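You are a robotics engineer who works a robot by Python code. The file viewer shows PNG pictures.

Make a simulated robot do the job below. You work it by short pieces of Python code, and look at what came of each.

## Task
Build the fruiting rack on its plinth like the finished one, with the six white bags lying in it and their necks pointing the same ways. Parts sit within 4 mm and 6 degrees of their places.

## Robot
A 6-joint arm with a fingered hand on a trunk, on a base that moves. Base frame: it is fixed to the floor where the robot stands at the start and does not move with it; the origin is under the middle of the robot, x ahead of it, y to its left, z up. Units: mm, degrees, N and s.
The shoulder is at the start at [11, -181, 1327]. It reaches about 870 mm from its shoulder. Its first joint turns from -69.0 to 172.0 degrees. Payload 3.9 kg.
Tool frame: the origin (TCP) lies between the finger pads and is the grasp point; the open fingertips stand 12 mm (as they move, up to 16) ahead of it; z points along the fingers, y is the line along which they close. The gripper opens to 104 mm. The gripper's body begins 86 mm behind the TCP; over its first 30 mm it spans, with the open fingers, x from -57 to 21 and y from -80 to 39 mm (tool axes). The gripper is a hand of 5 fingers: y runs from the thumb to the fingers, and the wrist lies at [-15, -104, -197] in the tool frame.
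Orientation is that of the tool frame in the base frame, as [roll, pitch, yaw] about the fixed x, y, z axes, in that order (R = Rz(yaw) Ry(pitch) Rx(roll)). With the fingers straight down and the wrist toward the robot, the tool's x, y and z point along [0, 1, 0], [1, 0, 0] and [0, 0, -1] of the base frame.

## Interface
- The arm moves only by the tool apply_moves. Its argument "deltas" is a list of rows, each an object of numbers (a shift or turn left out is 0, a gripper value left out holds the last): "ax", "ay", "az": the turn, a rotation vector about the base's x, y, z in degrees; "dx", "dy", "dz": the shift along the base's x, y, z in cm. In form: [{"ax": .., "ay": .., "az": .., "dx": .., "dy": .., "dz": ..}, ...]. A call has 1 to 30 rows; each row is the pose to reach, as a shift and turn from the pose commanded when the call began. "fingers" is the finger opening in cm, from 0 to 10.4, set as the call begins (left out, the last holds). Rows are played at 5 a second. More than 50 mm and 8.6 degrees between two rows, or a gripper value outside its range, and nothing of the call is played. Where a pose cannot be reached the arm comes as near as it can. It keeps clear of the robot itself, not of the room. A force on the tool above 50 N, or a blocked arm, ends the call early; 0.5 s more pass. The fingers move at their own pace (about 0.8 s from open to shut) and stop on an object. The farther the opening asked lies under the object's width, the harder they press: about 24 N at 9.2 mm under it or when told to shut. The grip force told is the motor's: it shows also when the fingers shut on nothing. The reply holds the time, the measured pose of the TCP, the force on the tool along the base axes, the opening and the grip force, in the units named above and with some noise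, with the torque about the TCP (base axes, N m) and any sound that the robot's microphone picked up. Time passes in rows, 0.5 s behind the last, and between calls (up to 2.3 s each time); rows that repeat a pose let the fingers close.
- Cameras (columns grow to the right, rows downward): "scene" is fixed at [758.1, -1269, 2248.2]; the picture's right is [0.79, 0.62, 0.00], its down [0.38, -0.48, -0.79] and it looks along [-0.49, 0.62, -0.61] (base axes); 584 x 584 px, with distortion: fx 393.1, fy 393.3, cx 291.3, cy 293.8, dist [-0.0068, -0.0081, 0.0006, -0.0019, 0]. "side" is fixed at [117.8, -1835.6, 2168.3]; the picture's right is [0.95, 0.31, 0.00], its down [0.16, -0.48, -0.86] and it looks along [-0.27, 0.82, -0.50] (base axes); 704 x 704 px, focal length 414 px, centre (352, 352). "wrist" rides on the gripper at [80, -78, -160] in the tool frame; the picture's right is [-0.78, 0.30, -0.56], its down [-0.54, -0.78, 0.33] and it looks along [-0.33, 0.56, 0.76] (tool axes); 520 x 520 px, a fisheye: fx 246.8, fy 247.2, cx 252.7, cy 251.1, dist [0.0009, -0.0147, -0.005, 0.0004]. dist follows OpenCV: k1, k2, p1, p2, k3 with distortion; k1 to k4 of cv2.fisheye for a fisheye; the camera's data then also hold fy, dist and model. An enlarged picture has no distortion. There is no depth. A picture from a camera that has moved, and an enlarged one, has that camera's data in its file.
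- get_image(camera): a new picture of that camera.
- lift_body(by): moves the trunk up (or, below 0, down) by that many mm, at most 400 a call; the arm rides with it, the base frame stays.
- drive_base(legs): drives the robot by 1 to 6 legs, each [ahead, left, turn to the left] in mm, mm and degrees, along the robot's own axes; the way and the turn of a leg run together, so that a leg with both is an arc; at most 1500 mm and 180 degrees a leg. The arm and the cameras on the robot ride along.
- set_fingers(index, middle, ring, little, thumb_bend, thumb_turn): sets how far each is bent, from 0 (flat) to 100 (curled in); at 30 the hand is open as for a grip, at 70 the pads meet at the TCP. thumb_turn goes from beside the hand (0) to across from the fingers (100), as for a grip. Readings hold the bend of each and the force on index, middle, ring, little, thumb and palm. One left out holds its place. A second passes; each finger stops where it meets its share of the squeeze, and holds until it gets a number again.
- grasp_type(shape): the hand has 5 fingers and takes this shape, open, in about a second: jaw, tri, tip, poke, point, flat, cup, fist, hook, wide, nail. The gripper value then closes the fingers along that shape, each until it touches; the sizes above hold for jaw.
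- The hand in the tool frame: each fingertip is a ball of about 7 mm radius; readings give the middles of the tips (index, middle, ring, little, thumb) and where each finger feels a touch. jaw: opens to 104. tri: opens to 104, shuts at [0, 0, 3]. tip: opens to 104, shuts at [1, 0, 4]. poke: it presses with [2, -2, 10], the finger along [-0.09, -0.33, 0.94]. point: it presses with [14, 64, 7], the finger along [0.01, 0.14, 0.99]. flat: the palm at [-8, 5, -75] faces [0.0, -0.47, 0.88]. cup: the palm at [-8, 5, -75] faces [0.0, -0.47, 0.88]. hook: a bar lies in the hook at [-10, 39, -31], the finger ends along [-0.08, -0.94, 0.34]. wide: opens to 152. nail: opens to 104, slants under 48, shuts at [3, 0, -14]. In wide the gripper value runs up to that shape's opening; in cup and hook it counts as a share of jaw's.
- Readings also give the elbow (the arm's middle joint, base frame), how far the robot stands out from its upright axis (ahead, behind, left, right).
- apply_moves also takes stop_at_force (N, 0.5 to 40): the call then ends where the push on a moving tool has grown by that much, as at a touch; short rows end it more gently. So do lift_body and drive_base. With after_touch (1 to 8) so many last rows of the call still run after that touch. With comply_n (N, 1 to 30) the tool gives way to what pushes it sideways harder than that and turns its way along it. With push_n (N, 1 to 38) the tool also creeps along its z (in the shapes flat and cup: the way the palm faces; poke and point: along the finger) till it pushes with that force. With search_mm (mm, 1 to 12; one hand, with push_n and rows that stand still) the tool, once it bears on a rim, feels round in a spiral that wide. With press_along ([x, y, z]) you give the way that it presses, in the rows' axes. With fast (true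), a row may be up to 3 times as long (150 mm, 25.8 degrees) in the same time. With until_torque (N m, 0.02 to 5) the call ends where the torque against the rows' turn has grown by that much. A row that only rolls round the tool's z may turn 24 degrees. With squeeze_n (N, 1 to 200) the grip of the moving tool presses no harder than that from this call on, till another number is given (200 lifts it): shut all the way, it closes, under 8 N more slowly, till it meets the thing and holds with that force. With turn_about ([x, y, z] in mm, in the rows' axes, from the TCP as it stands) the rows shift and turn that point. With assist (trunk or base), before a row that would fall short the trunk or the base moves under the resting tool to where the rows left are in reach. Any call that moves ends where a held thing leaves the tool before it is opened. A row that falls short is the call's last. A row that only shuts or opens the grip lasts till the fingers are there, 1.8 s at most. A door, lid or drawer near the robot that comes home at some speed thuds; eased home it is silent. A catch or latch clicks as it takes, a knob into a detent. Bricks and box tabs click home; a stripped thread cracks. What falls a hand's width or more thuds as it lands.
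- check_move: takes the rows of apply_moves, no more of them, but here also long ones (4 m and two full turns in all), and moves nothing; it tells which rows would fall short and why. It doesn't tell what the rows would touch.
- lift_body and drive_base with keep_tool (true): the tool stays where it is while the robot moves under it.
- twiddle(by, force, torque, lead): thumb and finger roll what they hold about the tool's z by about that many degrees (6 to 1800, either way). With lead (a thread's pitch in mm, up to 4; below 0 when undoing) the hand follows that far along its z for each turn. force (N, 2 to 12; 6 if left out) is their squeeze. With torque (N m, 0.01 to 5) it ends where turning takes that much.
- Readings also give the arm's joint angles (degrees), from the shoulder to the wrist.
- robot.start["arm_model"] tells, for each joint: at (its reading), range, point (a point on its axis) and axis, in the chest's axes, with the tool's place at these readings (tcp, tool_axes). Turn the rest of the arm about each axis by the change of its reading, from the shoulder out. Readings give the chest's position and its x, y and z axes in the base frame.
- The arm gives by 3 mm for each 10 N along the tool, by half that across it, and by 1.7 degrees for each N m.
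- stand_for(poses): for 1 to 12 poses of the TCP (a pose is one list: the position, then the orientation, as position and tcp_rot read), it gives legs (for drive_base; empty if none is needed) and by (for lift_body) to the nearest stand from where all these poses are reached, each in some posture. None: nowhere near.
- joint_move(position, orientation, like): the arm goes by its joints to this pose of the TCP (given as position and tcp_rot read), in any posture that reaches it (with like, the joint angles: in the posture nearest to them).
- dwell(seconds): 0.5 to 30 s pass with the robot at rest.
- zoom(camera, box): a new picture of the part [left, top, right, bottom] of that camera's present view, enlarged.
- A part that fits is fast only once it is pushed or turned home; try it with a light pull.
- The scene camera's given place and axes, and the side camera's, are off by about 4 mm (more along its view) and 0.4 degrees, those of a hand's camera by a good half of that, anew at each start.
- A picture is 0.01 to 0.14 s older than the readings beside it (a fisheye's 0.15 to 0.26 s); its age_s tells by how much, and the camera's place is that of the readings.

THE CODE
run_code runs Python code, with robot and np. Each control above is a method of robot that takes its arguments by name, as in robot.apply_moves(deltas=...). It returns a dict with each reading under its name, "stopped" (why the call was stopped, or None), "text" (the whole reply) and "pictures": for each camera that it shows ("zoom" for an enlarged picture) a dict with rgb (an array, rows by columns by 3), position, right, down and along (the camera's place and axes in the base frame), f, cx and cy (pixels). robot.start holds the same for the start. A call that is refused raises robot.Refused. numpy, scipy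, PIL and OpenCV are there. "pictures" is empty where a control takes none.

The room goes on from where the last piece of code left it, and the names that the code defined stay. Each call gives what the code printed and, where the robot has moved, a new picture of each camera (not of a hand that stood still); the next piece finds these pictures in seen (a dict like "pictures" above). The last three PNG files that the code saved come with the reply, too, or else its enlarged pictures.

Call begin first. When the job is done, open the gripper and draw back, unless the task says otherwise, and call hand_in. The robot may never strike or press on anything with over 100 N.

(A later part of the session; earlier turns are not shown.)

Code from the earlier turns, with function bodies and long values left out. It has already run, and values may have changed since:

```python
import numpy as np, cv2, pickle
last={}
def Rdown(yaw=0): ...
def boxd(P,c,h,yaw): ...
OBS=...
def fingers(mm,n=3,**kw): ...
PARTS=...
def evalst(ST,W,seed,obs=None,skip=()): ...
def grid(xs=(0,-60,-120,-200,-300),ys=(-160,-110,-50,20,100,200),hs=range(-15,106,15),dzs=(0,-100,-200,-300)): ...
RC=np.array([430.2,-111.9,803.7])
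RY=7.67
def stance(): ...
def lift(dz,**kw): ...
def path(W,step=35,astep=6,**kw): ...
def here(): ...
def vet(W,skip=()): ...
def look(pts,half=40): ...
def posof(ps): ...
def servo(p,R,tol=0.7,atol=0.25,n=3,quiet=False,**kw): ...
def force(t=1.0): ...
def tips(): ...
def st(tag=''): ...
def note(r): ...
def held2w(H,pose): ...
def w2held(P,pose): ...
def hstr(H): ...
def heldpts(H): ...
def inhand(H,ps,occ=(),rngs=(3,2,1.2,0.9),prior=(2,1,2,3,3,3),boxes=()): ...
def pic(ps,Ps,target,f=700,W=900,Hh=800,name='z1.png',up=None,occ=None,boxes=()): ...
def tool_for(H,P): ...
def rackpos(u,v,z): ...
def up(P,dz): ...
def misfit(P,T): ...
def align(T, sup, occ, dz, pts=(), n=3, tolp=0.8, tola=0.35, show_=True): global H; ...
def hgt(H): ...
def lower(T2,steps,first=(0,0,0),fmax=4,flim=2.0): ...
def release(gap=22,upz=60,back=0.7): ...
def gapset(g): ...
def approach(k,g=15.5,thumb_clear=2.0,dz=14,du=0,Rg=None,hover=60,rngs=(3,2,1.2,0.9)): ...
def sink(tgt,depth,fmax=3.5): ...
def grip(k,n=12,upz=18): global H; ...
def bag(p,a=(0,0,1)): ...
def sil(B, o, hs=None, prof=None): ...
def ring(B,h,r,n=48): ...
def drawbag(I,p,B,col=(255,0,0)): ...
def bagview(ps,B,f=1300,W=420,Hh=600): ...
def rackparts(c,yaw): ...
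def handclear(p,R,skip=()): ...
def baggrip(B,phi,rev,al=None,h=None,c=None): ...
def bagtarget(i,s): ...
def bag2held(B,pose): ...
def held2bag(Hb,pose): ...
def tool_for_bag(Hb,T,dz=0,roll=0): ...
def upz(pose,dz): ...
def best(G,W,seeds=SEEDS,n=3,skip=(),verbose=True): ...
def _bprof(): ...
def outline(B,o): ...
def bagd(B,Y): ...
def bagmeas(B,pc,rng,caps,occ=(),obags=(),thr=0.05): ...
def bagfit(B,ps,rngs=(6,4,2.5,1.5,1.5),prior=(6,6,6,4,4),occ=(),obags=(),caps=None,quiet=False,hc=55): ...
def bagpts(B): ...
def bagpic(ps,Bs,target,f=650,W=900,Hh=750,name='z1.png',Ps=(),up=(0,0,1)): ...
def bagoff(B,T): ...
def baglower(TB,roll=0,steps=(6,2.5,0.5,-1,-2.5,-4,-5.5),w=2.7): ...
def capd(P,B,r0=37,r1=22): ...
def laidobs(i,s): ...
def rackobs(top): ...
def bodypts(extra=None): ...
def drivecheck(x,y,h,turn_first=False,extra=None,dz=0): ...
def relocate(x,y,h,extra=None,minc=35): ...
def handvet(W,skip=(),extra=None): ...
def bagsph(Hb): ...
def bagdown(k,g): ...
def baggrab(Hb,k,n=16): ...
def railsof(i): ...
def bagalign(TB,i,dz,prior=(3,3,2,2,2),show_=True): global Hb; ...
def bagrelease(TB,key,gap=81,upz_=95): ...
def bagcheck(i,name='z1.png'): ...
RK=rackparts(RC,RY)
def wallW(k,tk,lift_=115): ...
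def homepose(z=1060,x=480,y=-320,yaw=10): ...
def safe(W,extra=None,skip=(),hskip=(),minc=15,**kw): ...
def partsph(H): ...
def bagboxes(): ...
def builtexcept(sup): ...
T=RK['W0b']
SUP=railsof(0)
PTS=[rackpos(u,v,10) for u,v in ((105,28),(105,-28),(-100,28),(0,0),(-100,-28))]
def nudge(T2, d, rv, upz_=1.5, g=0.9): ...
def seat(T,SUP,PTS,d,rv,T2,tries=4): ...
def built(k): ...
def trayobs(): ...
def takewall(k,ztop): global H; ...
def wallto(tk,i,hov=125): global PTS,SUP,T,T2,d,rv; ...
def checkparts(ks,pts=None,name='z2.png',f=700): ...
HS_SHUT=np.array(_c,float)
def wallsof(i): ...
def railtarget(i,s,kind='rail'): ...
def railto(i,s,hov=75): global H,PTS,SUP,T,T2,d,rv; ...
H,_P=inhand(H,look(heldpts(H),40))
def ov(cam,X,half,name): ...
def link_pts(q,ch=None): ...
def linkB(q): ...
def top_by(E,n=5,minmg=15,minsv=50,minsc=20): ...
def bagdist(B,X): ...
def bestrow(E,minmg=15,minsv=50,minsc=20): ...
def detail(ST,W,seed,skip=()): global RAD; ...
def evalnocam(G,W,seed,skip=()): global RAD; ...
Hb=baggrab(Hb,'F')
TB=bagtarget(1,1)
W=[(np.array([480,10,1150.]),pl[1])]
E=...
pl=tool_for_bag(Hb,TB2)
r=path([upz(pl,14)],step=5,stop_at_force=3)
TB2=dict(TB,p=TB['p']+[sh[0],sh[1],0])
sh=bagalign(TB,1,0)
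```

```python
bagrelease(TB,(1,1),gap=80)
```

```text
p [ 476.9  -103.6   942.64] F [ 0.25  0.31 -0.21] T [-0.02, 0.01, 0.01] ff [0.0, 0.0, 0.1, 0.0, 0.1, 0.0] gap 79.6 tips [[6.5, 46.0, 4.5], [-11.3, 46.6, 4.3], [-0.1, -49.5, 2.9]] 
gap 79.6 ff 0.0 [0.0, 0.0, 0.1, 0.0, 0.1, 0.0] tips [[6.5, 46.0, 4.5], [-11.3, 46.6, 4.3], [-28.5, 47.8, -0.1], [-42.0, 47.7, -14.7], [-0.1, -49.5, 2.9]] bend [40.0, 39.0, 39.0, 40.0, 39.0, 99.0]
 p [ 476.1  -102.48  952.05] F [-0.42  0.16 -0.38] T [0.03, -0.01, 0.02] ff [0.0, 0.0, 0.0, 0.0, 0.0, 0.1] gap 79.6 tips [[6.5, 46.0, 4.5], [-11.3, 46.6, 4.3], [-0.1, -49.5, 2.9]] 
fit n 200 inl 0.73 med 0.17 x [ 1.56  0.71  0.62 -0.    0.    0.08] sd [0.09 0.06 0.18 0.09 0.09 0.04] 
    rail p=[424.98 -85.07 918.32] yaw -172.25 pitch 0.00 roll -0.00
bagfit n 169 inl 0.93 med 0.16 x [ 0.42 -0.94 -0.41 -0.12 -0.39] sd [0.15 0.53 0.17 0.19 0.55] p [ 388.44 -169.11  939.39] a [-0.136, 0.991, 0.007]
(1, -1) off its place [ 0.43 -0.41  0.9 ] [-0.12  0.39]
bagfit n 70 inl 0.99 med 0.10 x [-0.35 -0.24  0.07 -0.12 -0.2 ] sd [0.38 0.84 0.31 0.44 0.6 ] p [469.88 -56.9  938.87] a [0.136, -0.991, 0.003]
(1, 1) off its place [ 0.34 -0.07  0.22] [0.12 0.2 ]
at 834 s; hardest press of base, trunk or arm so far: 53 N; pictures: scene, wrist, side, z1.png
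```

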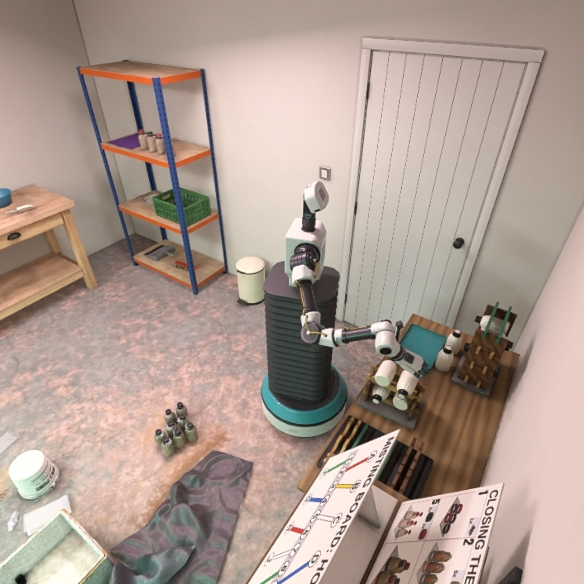

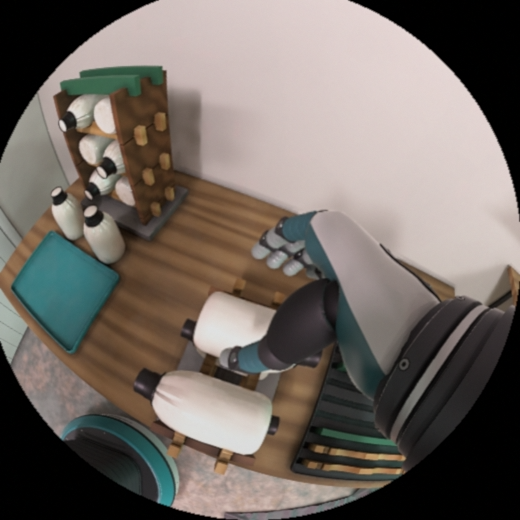

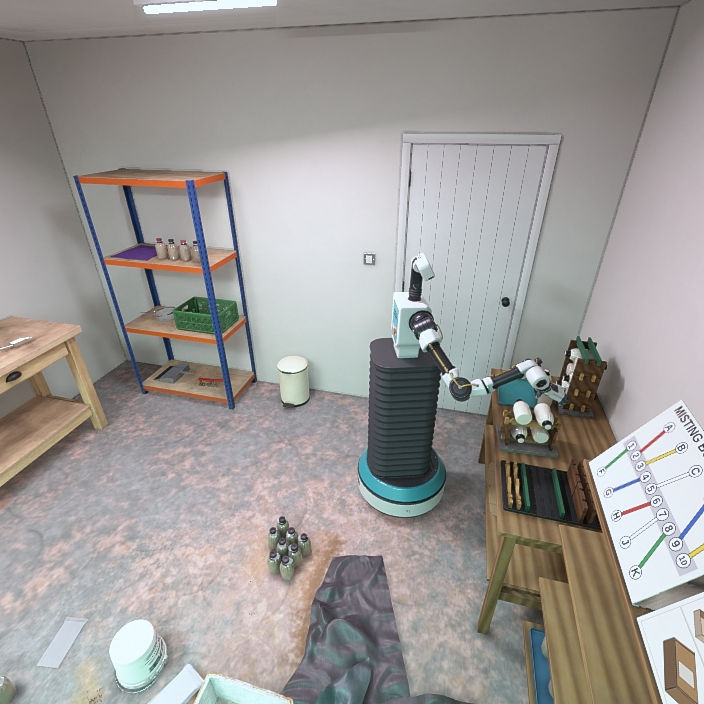

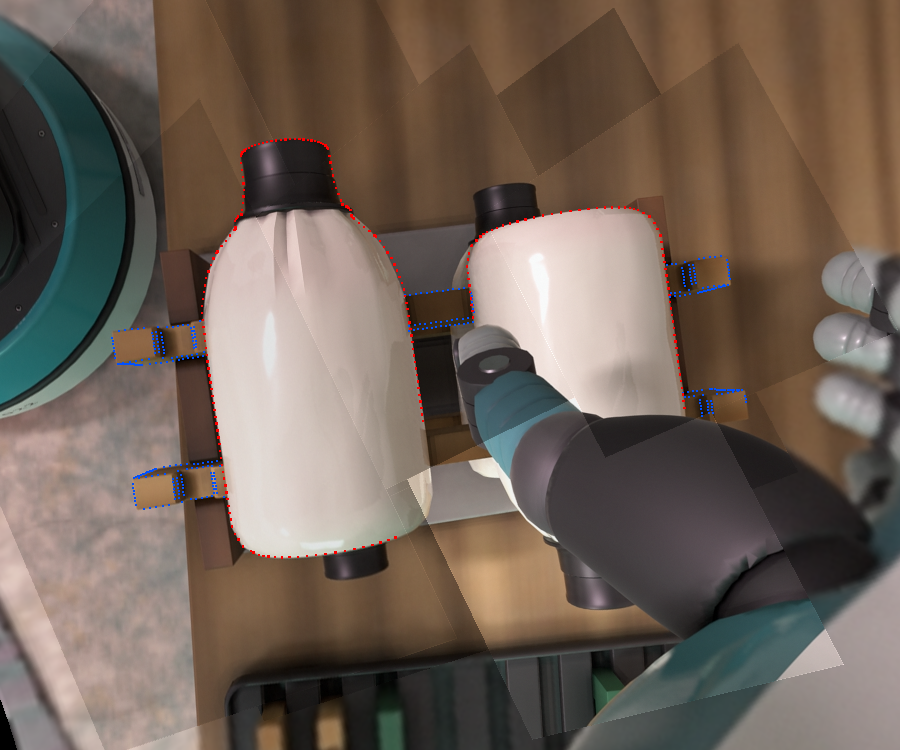

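```python
HS=HS_SHUT
_=safe([upz(here(),80)])
note(robot.grasp_type(shape='tri')); fingers(24,5)
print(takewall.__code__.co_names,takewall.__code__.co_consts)
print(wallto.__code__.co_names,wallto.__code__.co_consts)
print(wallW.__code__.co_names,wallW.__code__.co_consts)
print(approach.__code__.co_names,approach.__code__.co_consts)
full=dict(OBS); full['full']=lambda P: boxd(P,(RC[0],RC[1],945),(123,90,165),RY)
G3=grid(xs=(8,-20,-60,-120,-180),ys=(-165,-130,-90,-40,20),hs=range(-20,51,5),dzs=(0,-55,-100,-150,-200))
for k in ('w1a','w1b','w0a','w0b','g2','g1','r2','r1'):
    P=PARTS[k]; R_=Rdown(3.5)
    W=[(P['p']+[0,0,120],R_),(P['p']+[0,0,-6],R_)]
    E=evalst(G3,W,[20,25,0,90,20,-70,0],obs=full,skip=[o for o in full if o.startswith('tw_')]+['tray'])
    print(k); top_by(E,2,minmg=15,minsv=50,minsc=20)
```

```text
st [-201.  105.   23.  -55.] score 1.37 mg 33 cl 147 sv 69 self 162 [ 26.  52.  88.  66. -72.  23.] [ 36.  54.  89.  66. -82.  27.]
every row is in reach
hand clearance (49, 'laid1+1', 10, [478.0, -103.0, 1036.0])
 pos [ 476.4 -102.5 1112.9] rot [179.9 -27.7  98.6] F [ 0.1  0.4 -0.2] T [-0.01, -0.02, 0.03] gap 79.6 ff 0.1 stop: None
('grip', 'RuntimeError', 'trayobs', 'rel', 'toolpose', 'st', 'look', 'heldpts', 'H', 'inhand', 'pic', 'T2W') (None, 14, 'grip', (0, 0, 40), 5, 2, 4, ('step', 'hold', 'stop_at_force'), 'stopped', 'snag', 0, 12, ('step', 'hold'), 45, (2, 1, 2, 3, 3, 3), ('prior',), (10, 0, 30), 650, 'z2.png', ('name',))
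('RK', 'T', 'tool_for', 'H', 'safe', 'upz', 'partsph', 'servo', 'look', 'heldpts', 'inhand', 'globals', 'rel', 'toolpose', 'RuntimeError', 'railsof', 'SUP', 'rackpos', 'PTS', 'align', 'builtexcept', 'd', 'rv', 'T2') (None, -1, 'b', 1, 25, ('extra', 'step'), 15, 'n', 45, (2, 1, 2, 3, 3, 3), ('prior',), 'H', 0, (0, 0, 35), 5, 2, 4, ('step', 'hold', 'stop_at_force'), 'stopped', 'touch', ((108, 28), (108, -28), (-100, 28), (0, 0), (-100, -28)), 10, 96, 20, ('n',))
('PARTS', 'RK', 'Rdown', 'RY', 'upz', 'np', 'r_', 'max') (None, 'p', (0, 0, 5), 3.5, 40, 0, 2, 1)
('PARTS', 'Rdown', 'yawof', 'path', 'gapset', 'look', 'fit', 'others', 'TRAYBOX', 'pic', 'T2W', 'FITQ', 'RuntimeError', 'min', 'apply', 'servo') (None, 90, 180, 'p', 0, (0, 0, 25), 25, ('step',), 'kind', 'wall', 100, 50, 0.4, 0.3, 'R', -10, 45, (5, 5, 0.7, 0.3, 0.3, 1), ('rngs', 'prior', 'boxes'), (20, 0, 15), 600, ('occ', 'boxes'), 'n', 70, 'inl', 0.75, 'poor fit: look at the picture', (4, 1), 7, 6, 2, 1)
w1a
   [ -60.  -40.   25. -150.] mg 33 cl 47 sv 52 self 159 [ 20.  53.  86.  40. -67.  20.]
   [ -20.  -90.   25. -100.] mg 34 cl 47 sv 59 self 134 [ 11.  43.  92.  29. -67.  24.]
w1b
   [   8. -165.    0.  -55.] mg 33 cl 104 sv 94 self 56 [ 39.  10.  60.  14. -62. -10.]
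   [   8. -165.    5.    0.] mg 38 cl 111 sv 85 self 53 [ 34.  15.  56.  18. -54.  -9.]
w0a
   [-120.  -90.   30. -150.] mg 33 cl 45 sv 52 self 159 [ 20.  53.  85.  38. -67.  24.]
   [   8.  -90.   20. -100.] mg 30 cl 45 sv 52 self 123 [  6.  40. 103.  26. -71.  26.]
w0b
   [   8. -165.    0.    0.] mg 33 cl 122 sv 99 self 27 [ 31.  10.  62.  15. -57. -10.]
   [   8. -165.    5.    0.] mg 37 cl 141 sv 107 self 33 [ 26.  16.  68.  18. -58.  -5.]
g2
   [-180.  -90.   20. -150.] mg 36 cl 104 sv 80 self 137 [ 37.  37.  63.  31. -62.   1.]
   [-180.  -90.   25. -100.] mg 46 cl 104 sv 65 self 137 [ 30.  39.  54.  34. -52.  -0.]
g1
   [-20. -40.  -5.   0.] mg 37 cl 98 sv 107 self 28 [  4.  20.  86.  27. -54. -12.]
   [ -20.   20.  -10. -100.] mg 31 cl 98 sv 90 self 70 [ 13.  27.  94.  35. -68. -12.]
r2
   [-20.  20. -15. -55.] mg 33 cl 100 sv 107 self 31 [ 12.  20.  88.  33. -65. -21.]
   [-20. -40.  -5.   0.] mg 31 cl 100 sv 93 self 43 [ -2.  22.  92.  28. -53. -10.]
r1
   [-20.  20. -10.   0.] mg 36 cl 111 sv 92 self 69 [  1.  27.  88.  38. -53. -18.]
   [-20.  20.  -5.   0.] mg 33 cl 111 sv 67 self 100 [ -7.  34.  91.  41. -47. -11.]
at 839 s; hardest press of base, trunk or arm so far: 53 N; pictures: scene, wrist, side
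```

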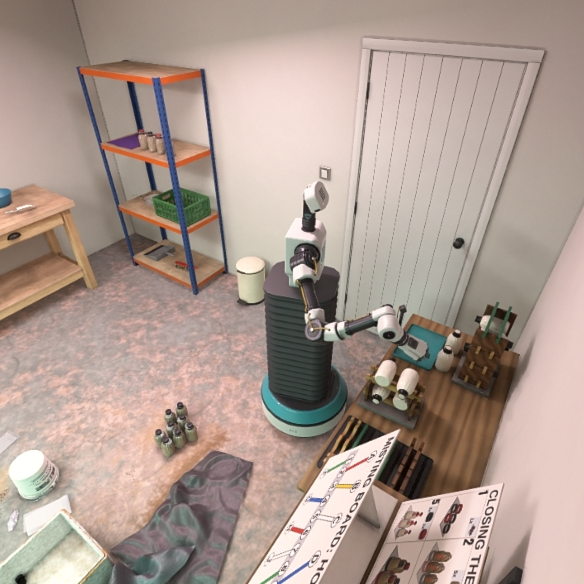

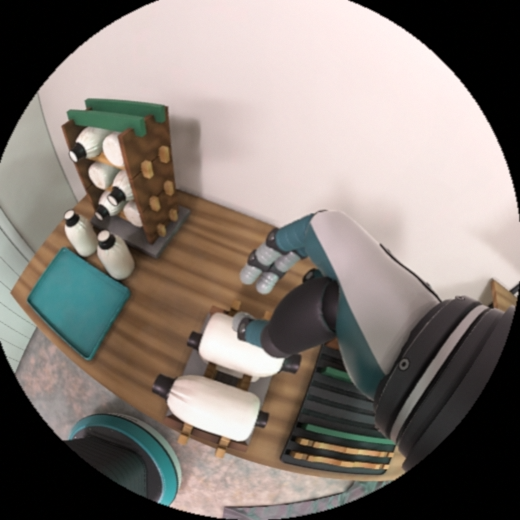

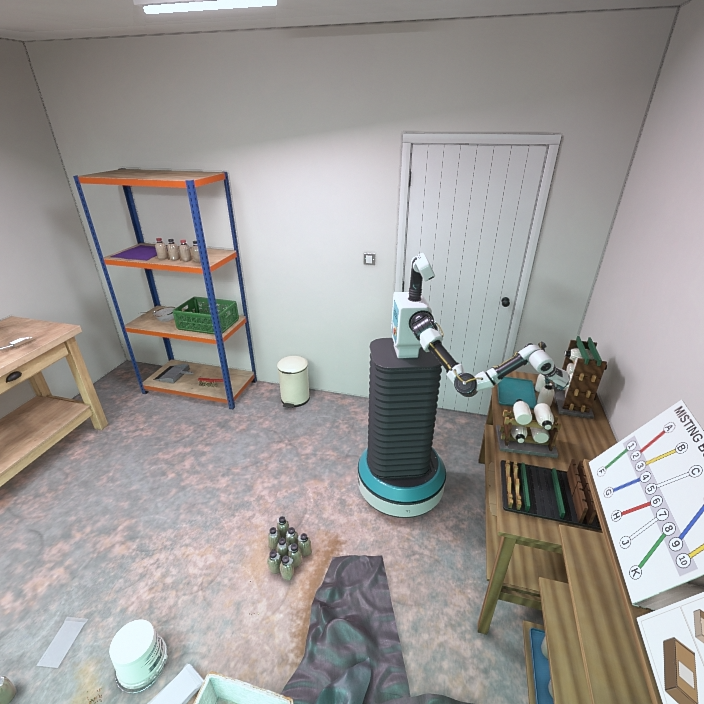

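```python
def pickstance(k,ztop=1110,G=None,n=4):
    P=PARTS[k]; R_=Rdown(3.5)
    W=[(np.r_[P['p'][:2],ztop],R_),(P['p']+[0,0,-6],R_)]
    G=grid(xs=(5,-20,-60,-120),ys=(-155,-130,-90,-40,20),hs=range(-20,41,5),dzs=(0,-55,-100)) if G is None else G
    E=evalst(G,W,[20,25,0,90,20,-70,0],skip=[o for o in OBS if o.startswith('tw_')]+['tray'])
    top_by(E,n,minmg=17,minsv=55,minsc=30)
pickstance('w1b'); pickstance('w1a')
_=safe([homepose(1110)])
```

```text
[   5. -155.   20.    0.] mg 33 cl 179 sv 59 self 111 [ 14.  35.  71.  30. -52.   7.]
   [  5. -90.  15.   0.] mg 31 cl 179 sv 72 self 116 [ 25.  34.  58.  36. -50.  -8.]
   [ -20. -130.   20.    0.] mg 33 cl 179 sv 67 self 118 [ 22.  36.  59.  34. -50.  -1.]
   [-20. -90.  20.   0.] mg 37 cl 179 sv 59 self 131 [ 25.  39.  53.  40. -48.  -8.]
   [-20.  20.  20.   0.] mg 35 cl 77 sv 59 self 123 [ 20.  38.  61.  36. -49.  -1.]
   [-60. -40.  25.   0.] mg 33 cl 77 sv 67 self 119 [ 23.  36.  57.  30. -49.   4.]
   [-20.  20.  15.   0.] mg 29 cl 77 sv 71 self 107 [ 28.  31.  55.  32. -50.  -8.]
   [-60. -40.  20.   0.] mg 29 cl 77 sv 67 self 105 [ 32.  29.  50.  26. -49.  -2.]
st [-201.  105.   23.  -55.] score 0.43 mg 6 cl 174 sv 62 self 128 [ 35.  54.  90.  67. -81.  27.] [  32.   36.  121.   44. -109.   13.]
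every row is in reach
hand clearance (125, 'laid1+1', 10, [476.0, -102.0, 1112.0])
 pos [ 368.1   -1.4 1110.6] rot [-179.8   -0.4  123.1] F [ 0.6  0.3 -0.3] T [0.01, 0.04, -0.04] gap 25.2 ff 0.0 stop: None
at 841 s; hardest press of base, trunk or arm so far: 53 N; pictures: scene, wrist, side
```

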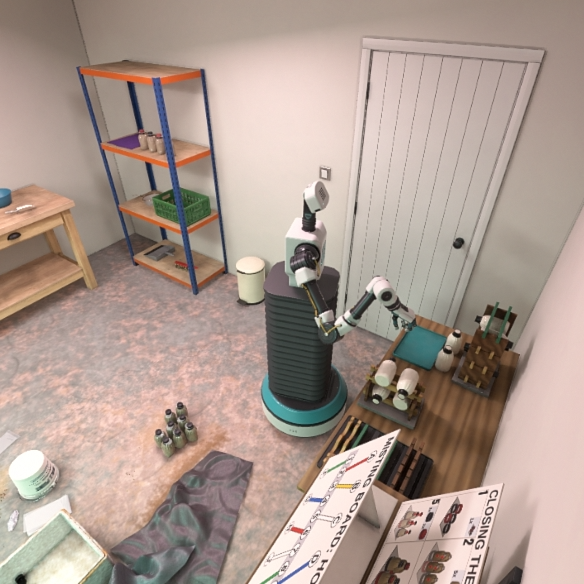

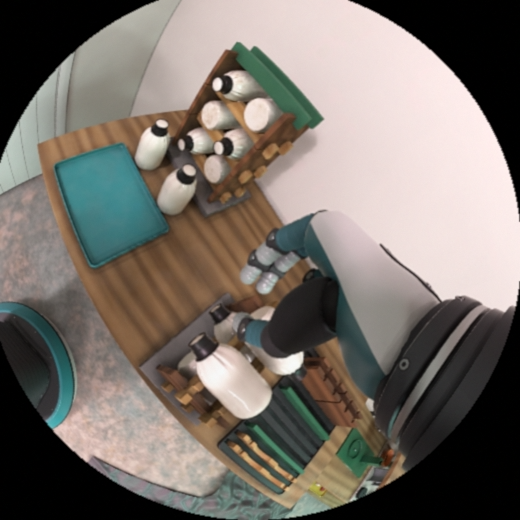

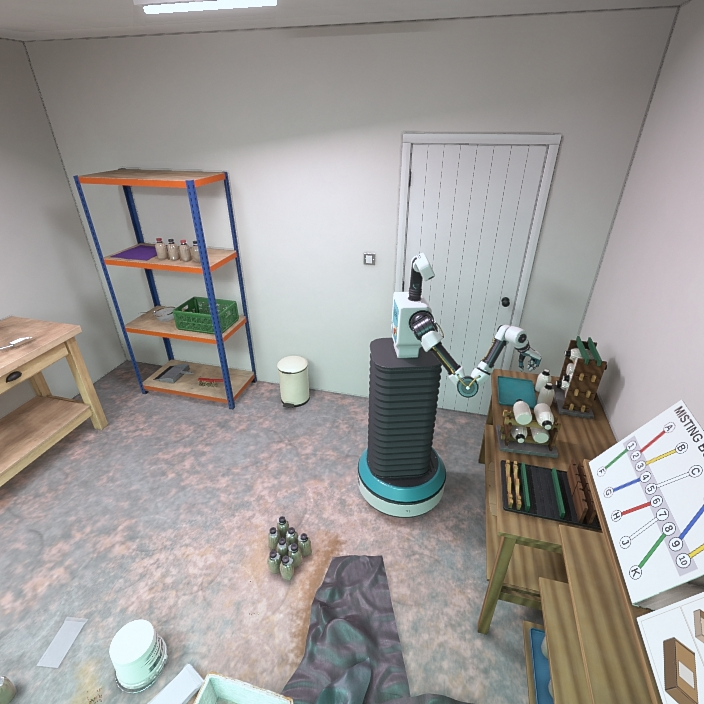

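```python
lift(-5,keep_tool=True)
relocate(-15,-100,17); print(stance())
P=PARTS['w1b']
_=safe([(P['p']+[0,0,200],Rdown(3.5)),(P['p']+[0,0,90],Rdown(3.5))])
_=vet([(P['p']+[0,0,-6],Rdown(3.5))],skip=('tw_w1b',))
tgt,Rg=approach('w1b')
print(tgt)
```

```text
lift [-226.5, 88.7, 1318.7] pos [ 367.5   -2.6 1110. ] rot [-179.9   -0.5  123.2] F [-0.2  0.5 -0.5] T [-0.01, -0.03, 0.0] gap 25.2 ff 0.2 stop: None
drive clearance (125, 'laid1+1') True tool ends at [ 538.98 -267.11 1110.  ]
drive [-20.2, -100.5, 16.6] pos [ 538.  -275.  1110.1] rot [-180.    -0.4  116.9] F [ 0.4 -0.2 -0.2] T [0.0, -0.01, -0.01] gap 25.2 ff 0.0 stop: None
[ -20.2 -100.5   16.6   -6.5]
st [ -20. -100.   17.   -6.] score 0.99 mg 15 cl 179 sv 68 self 123 [  25.   36.  119.   43. -100.   10.] [ 27.  40.  70.  36. -64.  -0.]
every row is in reach
hand clearance (79, 'tw_w0b', 0, [649.0, -474.0, 946.0])
 pos [ 648.5 -473.8  946.7] rot [179.7   0.   93.4] F [1.2 0.  0.2] T [0.0, -0.01, -0.01] gap 25.2 ff 0.0 stop: None
st [ -20. -100.   17.   -6.] score 1.27 mg 50 cl 102 sv 63 self 119 [ 26.  40.  70.  36. -63.   0.] [ 29.  34.  52.  35. -50.  -9.]
every row is in reach
 pos [ 650.5 -473.8  879.9] rot [-180.     0.    93.4] F [ 0.   0.  -0.1] T [-0.01, 0.02, -0.02] gap 25.2 ff 0.0 stop: None
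real gap 17.4 [[8.1, 15.4, 3.7], [-8.8, 15.2, 4.2], [0.1, -16.2, 3.5]]
fit n 96 inl 0.98 med 0.07 x [ 0.52 -0.05 -0.62  0.06  0.07 -0.08] sd [0.12 0.2  0.46 0.24 0.21 0.16] 
    wall p=[ 648.82 -473.93  855.24] yaw 93.49 pitch 0.09 roll -0.14
servo 3 at [ 649.57 -473.32  868.31] err [ 0.44 -0.53  0.93] [-0.22  0.05 -0.39] F [0.3, -0.9, -0.3]
[ 650.01 -473.85  855.24]
at 854 s; hardest press of base, trunk or arm so far: 53 N; pictures: scene, wrist, side, z1.png
```

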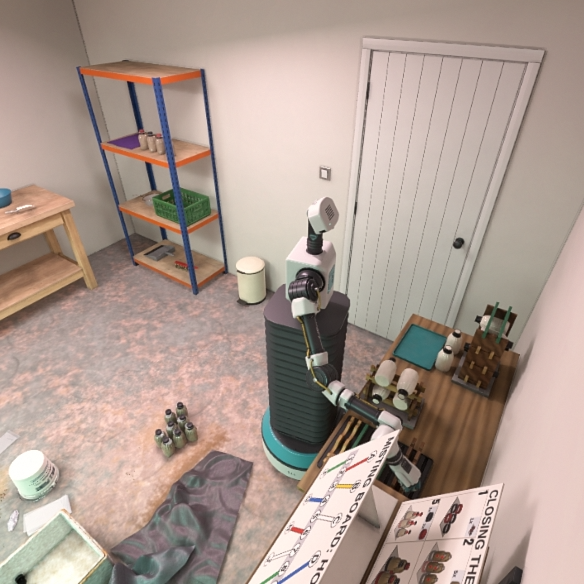

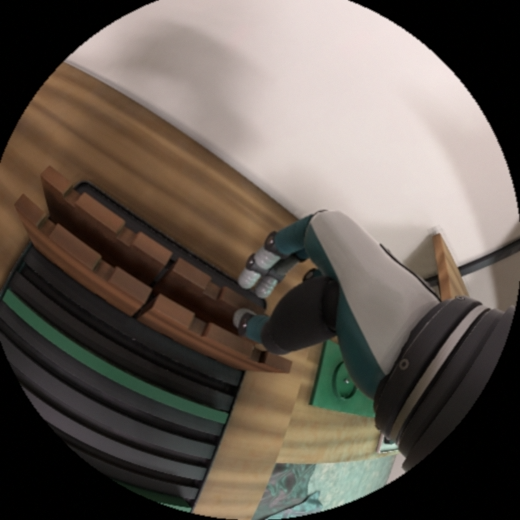

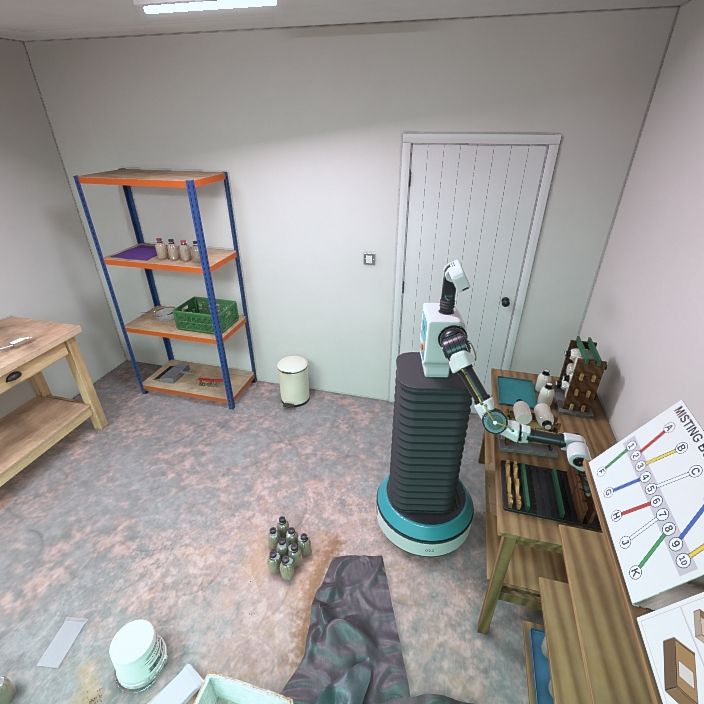

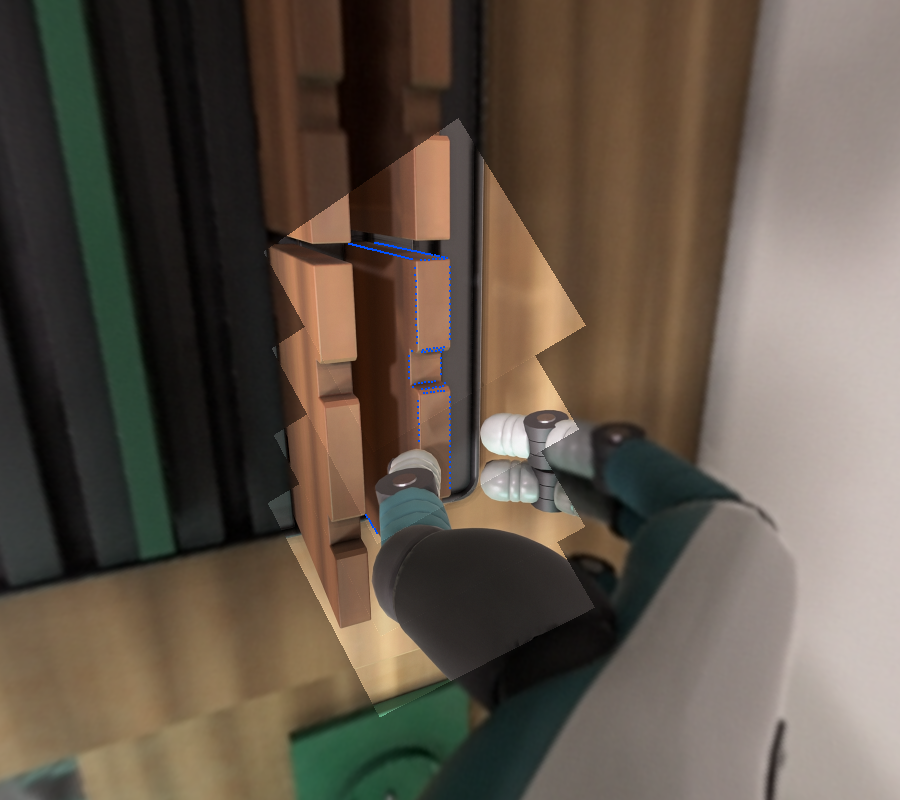

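```python
r=sink(tgt,5.5); print(r if not isinstance(r,dict) else r['stopped'])
takewall('w1b',1110)
print(hstr(H))
Tt=RK['W1b']; pl=tool_for(H,Tt); print(pl[0],pl[1].as_euler('xyz',degrees=True))
E=evalst(grid(xs=(-100,-170,-240,-320),ys=(-80,-20,40,110,180),hs=range(0,46,5),dzs=(0,)),[upz(pl,125),pl],last['joint angles']); top_by(E,6,minmg=18,minsv=55,minsc=35)
```

```text
sink [-0.5  -0.03  5.49] F [ 0.13  0.29 -0.26] [0.0, 0.0, 0.0, 0.0, 0.1, 0.0] 
sink [-0.3   0.39 -0.96] F [0.06 0.   0.1 ] [0.0, 0.0, 0.0, 0.2, 0.1, 0.0] 
sink [-0.49  0.58 -5.85] F [-0.25  0.01 -0.33] [0.1, 0.0, 0.1, 0.0, 0.0, 0.0] 
True
shut p [ 649.52 -473.39  849.56] F [0.19 0.33 0.13] T [-0.03, -0.02, 0.03] ff [6.0, 7.1, 0.0, 0.0, 13.0, 0.1] gap 7.6 tips [[9.0, 10.4, 4.5], [-8.6, 10.0, 4.0], [-0.2, -11.7, 2.4]] 
touch ['touch: [[8.9, 6.0, 4.3], [-8.2, 4.9, 3.5], -, -, [-0.6, -6.4, 3.0]]']
 p [ 649.91 -474.7   853.86] F [-0.13  0.22 -1.19] T [-0.01, -0.02, 0.03] ff [5.9, 6.9, 0.1, 0.1, 12.7, 0.0] gap 7.6 tips [[9.0, 10.4, 4.5], [-8.6, 10.0, 4.0], [-0.2, -11.7, 2.4]] 
 p [ 649.86 -473.65  866.66] F [ 0.03  0.23 -0.65] T [0.03, 0.0, 0.02] ff [6.0, 6.7, 0.0, 0.1, 12.7, 0.1] gap 8.0 tips [[9.0, 10.4, 4.5], [-8.6, 10.0, 4.0], [-0.2, -11.7, 2.4]] 
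 p [ 649.82 -474.61 1110.44] F [-0.11 -0.07 -1.14] T [-0.02, 0.0, 0.0] ff [5.9, 6.6, 0.1, 0.1, 12.4, 0.1] gap 7.1 tips [[8.2, 9.9, 3.8], [-10.0, 9.4, 2.9], [-0.2, -11.7, 2.4]] 
fit n 229 inl 0.72 med 0.20 x [ 0.45 -0.03  0.49  1.62  0.57 -1.39] sd [0.12 0.24 0.44 0.12 0.09 0.11] 
    wall p=[ 649.79 -474.66 1116.59] yaw 92.09 pitch 0.71 roll 1.49
    held p=[-0.13  0.08 -6.35] rot(u,v,w)=[ 1.55  0.86 -1.77]
held p=[-0.13  0.08 -6.35] rot(u,v,w)=[ 1.55  0.86 -1.77]
[529.36 -98.32 989.36] [178.44  -0.83  99.45]
   [-100.  180.   20.    0.] mg 33 cl 120 sv 55 self 142 [ 11.  47.  97.  38. -68.  17.]
   [-170.   40.   35.    0.] mg 30 cl 120 sv 58 self 141 [ 12.  46.  94.  29. -70.  30.]
   [-240.   40.   25.    0.] mg 32 cl 120 sv 85 self 112 [ 45.  23.  58.  15. -66.   4.]
   [-240.   40.   20.    0.] mg 35 cl 120 sv 73 self 112 [ 51.  16.  50.  11. -63.   1.]
   [-240.   40.   30.    0.] mg 31 cl 120 sv 90 self 120 [ 38.  30.  65.  20. -68.   9.]
   [-240.   40.   35.    0.] mg 31 cl 120 sv 82 self 135 [ 30.  38.  71.  26. -67.  14.]
at 871 s; hardest press of base, trunk or arm so far: 53 N; pictures: scene, wrist, side, z2.png
```

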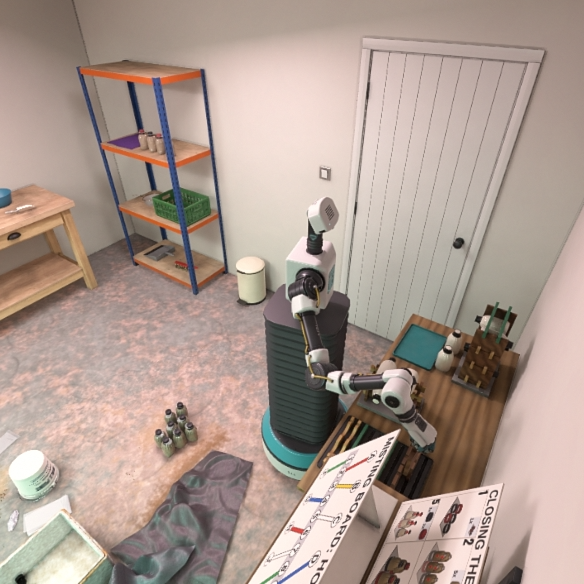

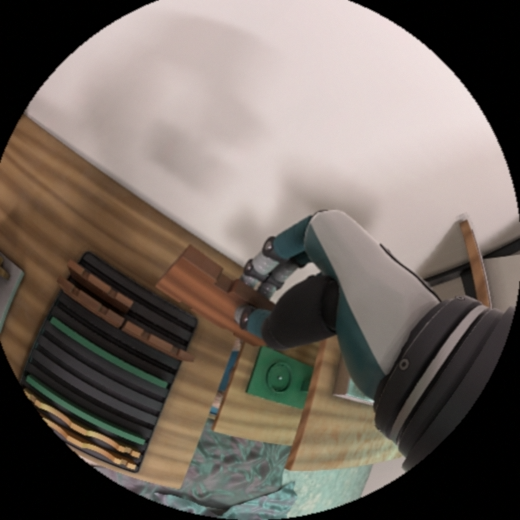

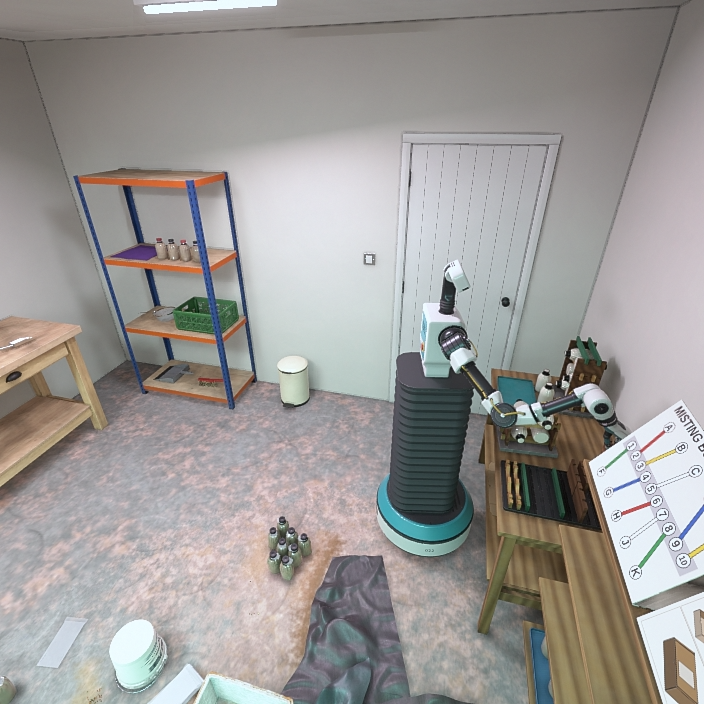

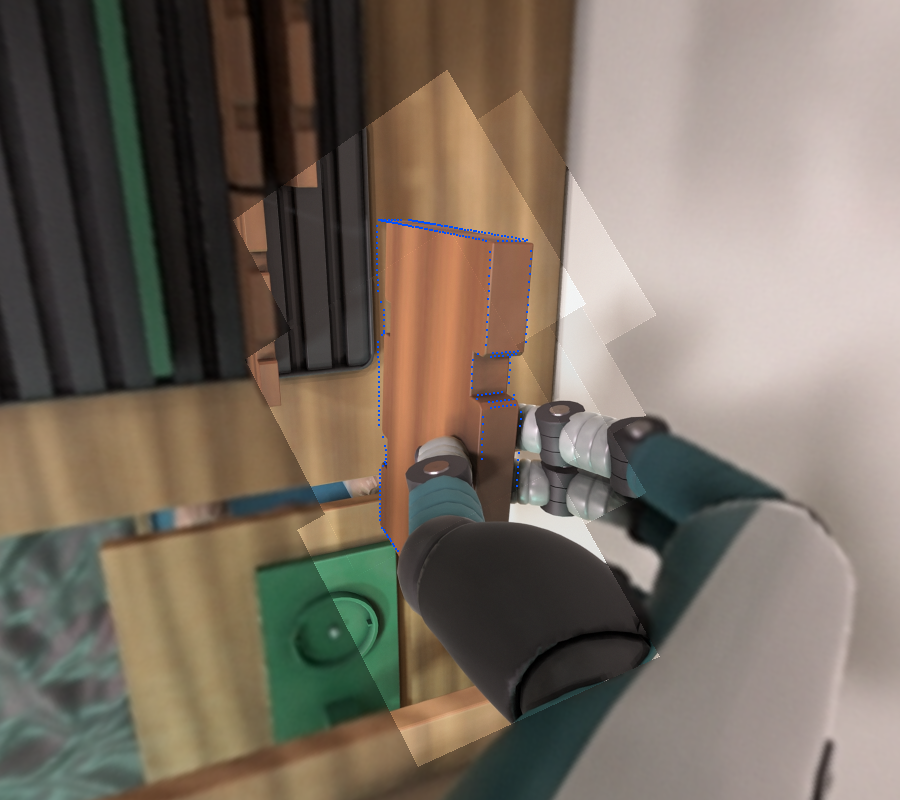

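```python
relocate(-190,60,27,extra=partsph(H)); print(stance())
wallto('W1b',1)
```

```text
drive clearance (50, 'laid1+1') True tool ends at [ 536.03 -187.1  1110.1 ]
drive [-189.9, 58.3, 27.1] pos [ 536.3 -189.6 1108.7] rot [-179.9    0.   104.2] F [ 1.3 -0.7 -1. ] T [0.03, 0.0, 0.01] gap 6.9 ff 14.5 stop: None
[-189.9   58.3   27.1   -7.2]
st [-190.   58.   27.   -7.] score 1.48 mg 24 cl 180 sv 74 self 136 [ 38.  48.  80.  40. -84.   4.] [ 41.  34.  87.  24. -91.  13.]
every row is in reach
hand clearance (49, 'laid1+1', 'held', [536.0, -190.0, 1109.0])
 pos [ 527.6  -96.8 1116.7] rot [178.7  -1.   99.7] F [ 0.8 -0.4 -1.1] T [-0.01, 0.04, 0.0] gap 7.5 ff 13.4 stop: None
servo 1 at [ 530.14  -99.29 1098.03] err [-0.78  0.97  1.33] [-0.17  0.34  0.2 ] F [0.2, -0.1, -0.9]
fit n 219 inl 0.94 med 0.07 x [-1.24  1.31 -1.05 -2.69 -1.   -0.06] sd [0.1  0.21 0.39 0.08 0.09 0.08] 
    wall p=[ 528.75 -100.66 1103.74] yaw 97.44 pitch -1.06 roll -3.06
    held p=[-1.34 -1.29 -5.35] rot(u,v,w)=[-1.15 -0.1  -1.82]
servo 1 at [ 531.15  -97.56 1090.15] err [-0.9   0.52  0.17] [ 0.03  0.15 -0.18] F [0.7, -0.3, -1.7]
0 held p=[-1.39 -1.34 -5.51] rot(u,v,w)=[-1.12 -0.2  -1.35] | support moved [-0.77 -1.62 -0.95] | off (along,across,up) [ 1.48 -0.32 35.61] rot [-0.16 -0.07  0.58]
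1 held p=[-1.34 -1.24 -5.36] rot(u,v,w)=[-1.25  0.07 -1.11] | support moved [-0.91 -0.63 -0.31] | off (along,across,up) [-0.89  0.43 18.72] rot [0.23 0.41 0.37]
2 held p=[-0.83 -1.14 -5.33] rot(u,v,w)=[-0.74  1.36 -1.85] | support moved [-1.39 -1.07 -0.21] | off (along,across,up) [-1.66  0.36 20.8 ] rot [ 0.41  1.37 -0.85]
3 held p=[-0.82 -1.2  -5.36] rot(u,v,w)=[-0.77  1.33 -1.86] | support moved [-1.47 -1.3  -0.72] | off (along,across,up) [-1.18  0.64 20.19] rot [ 0.24  0.29 -0.13]
at 887 s; hardest press of base, trunk or arm so far: 53 N; pictures: scene, wrist, side, z1.png
```

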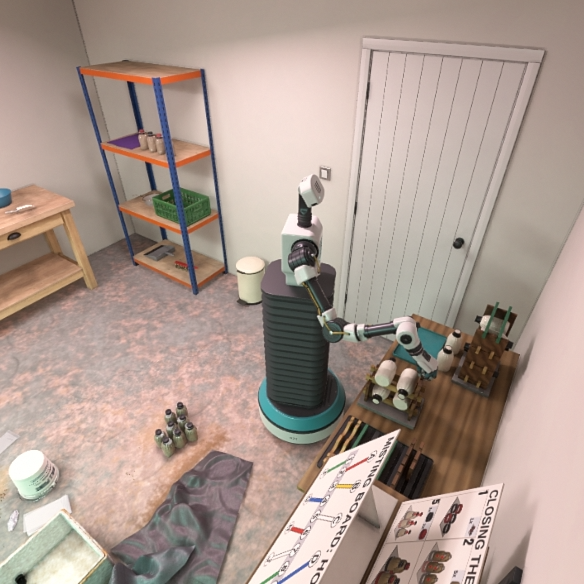

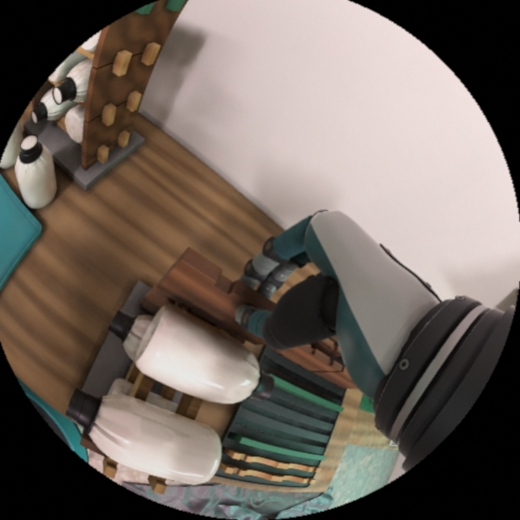

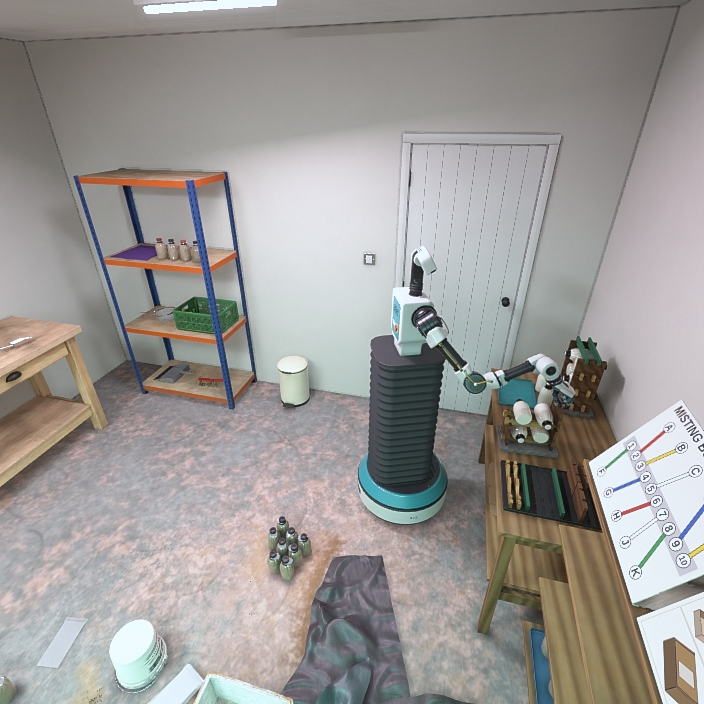

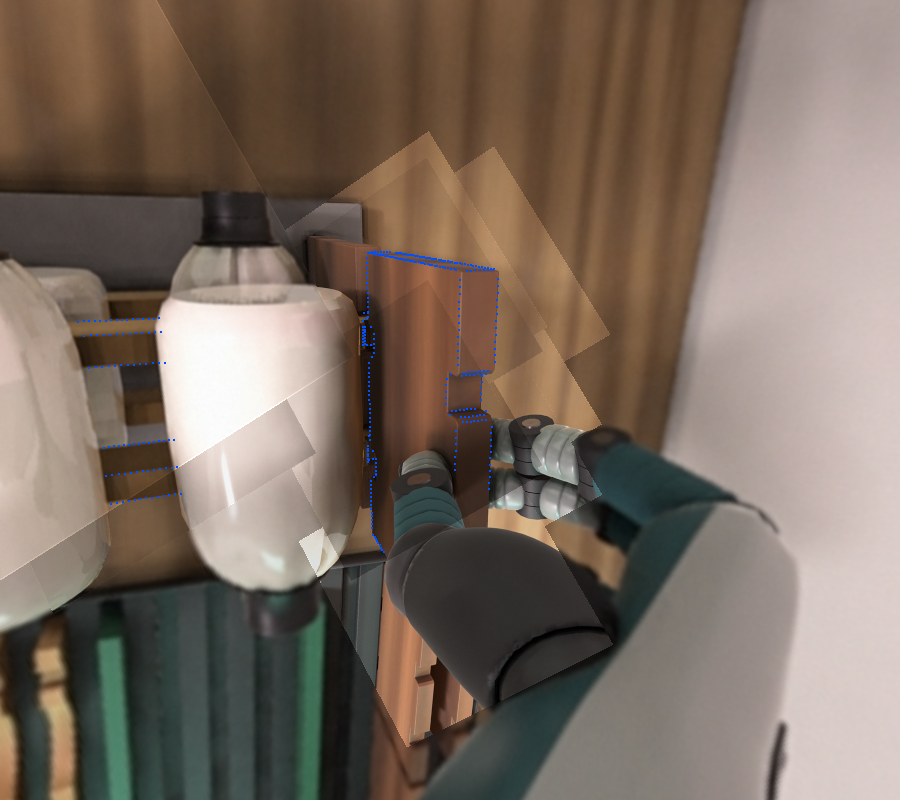

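```python
d,rv,T2=align(T,SUP,builtexcept(SUP),19,pts=PTS,n=3,show_=False)
ok,d,rv,T2=seat(T,SUP,PTS,d,rv,T2)
print(ok)
```

```text
0 held p=[-0.62 -1.3  -5.57] rot(u,v,w)=[-0.94  1.74 -3.5 ] | support moved [-1.4  -1.27 -0.63] | off (along,across,up) [-1.61  0.58 20.33] rot [ 0.08  0.72 -1.75]
1 held p=[-0.71 -1.29 -5.48] rot(u,v,w)=[-0.99  1.86 -3.37] | support moved [-1.44 -0.98 -0.31] | off (along,across,up) [-0.18 -0.44 19.25] rot [-0.16  0.07 -0.01]
off [-0.4   0.05 16.31] F [-0.07  0.01 -1.34] T [-0.01, -0.02, 0.03] [5.3, 7.8, 13.2] 
off [ 1.2  -0.03 11.6 ] F [ 0.02  0.37 -0.8 ] T [0.0, 0.0, 0.01] [4.6, 8.6, 13.2] 
off [ 0.81 -0.44  7.54] F [ 0.22 -0.16 -0.56] T [-0.02, 0.05, 0.0] [5.5, 8.1, 13.5] 
 pos [529.5 -99.1 995.9] rot [-179.2   -1.7  101. ] F [ 0.2 -0.4  1.5] T [-0.01, 0.02, -0.01] gap 6.9 ff 13.9 stop: stopped in row 6: the force on the tool changed by as much as was asked; the commanded pose now lies on the row's line, as far along as the tool got
off [-0.64 -0.37  5.46] F [ 0.83 -1.23  2.87] T [-0.01, 0.02, -0.01] [6.3, 7.6, 13.8] stopped in row 6: the force on the tool changed by as much as was asked; the commanded pose now lies on the row's line, as far along as the tool got
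0 held p=[-0.48 -1.29 -5.52] rot(u,v,w)=[-1.05  0.87 -1.84] | support moved [-1.85 -0.83 -0.38] | off (along,across,up) [ 0.84 -1.03  5.59] rot [-0.24 -0.91  1.38]
nudged p [528.15 -97.97 995.98] F [ 0.02 -0.03 -0.57] T [0.0, -0.01, 0.01] ff [5.7, 7.4, 0.0, 0.0, 13.0, 0.1] gap 6.9 tips [[8.9, 9.9, 3.8], [-8.3, 8.8, 2.7], [0.2, -12.9, 3.0]] 
0 held p=[-0.25 -1.35 -5.24] rot(u,v,w)=[-1.44  0.97 -1.85] | support moved [-1.21 -0.74 -0.59] | off (along,across,up) [0.71 0.26 6.17] rot [-0.46  0.08  0.01]
off [1.32 1.61 3.33] F [ 0.35 -0.23 -0.84] T [-0.03, -0.03, 0.03] [5.7, 7.5, 13.0] 
off [1.82 1.32 1.07] F [ 0.22 -0.1  -0.76] T [0.03, -0.03, -0.03] [5.7, 7.5, 13.0] 
off [ 1.8   0.81 -0.33] F [ 0.05 -0.03 -0.92] T [0.03, 0.0, 0.0] [5.8, 7.4, 13.2] 
off [ 1.73  0.93 -0.76] F [ 0.34 -0.39  1.95] T [-0.01, -0.03, 0.01] [6.0, 7.7, 13.3] 
0 held p=[-0.26 -1.28 -5.33] rot(u,v,w)=[-1.5   1.12 -1.8 ] | support moved [-0.58  0.26 -0.25] | off (along,across,up) [ 0.25  0.66 -0.99] rot [-0.59  0.31  0.02]
SEATED
True
at 905 s; hardest press of base, trunk or arm so far: 53 N; pictures: scene, wrist, side, z1.png
```

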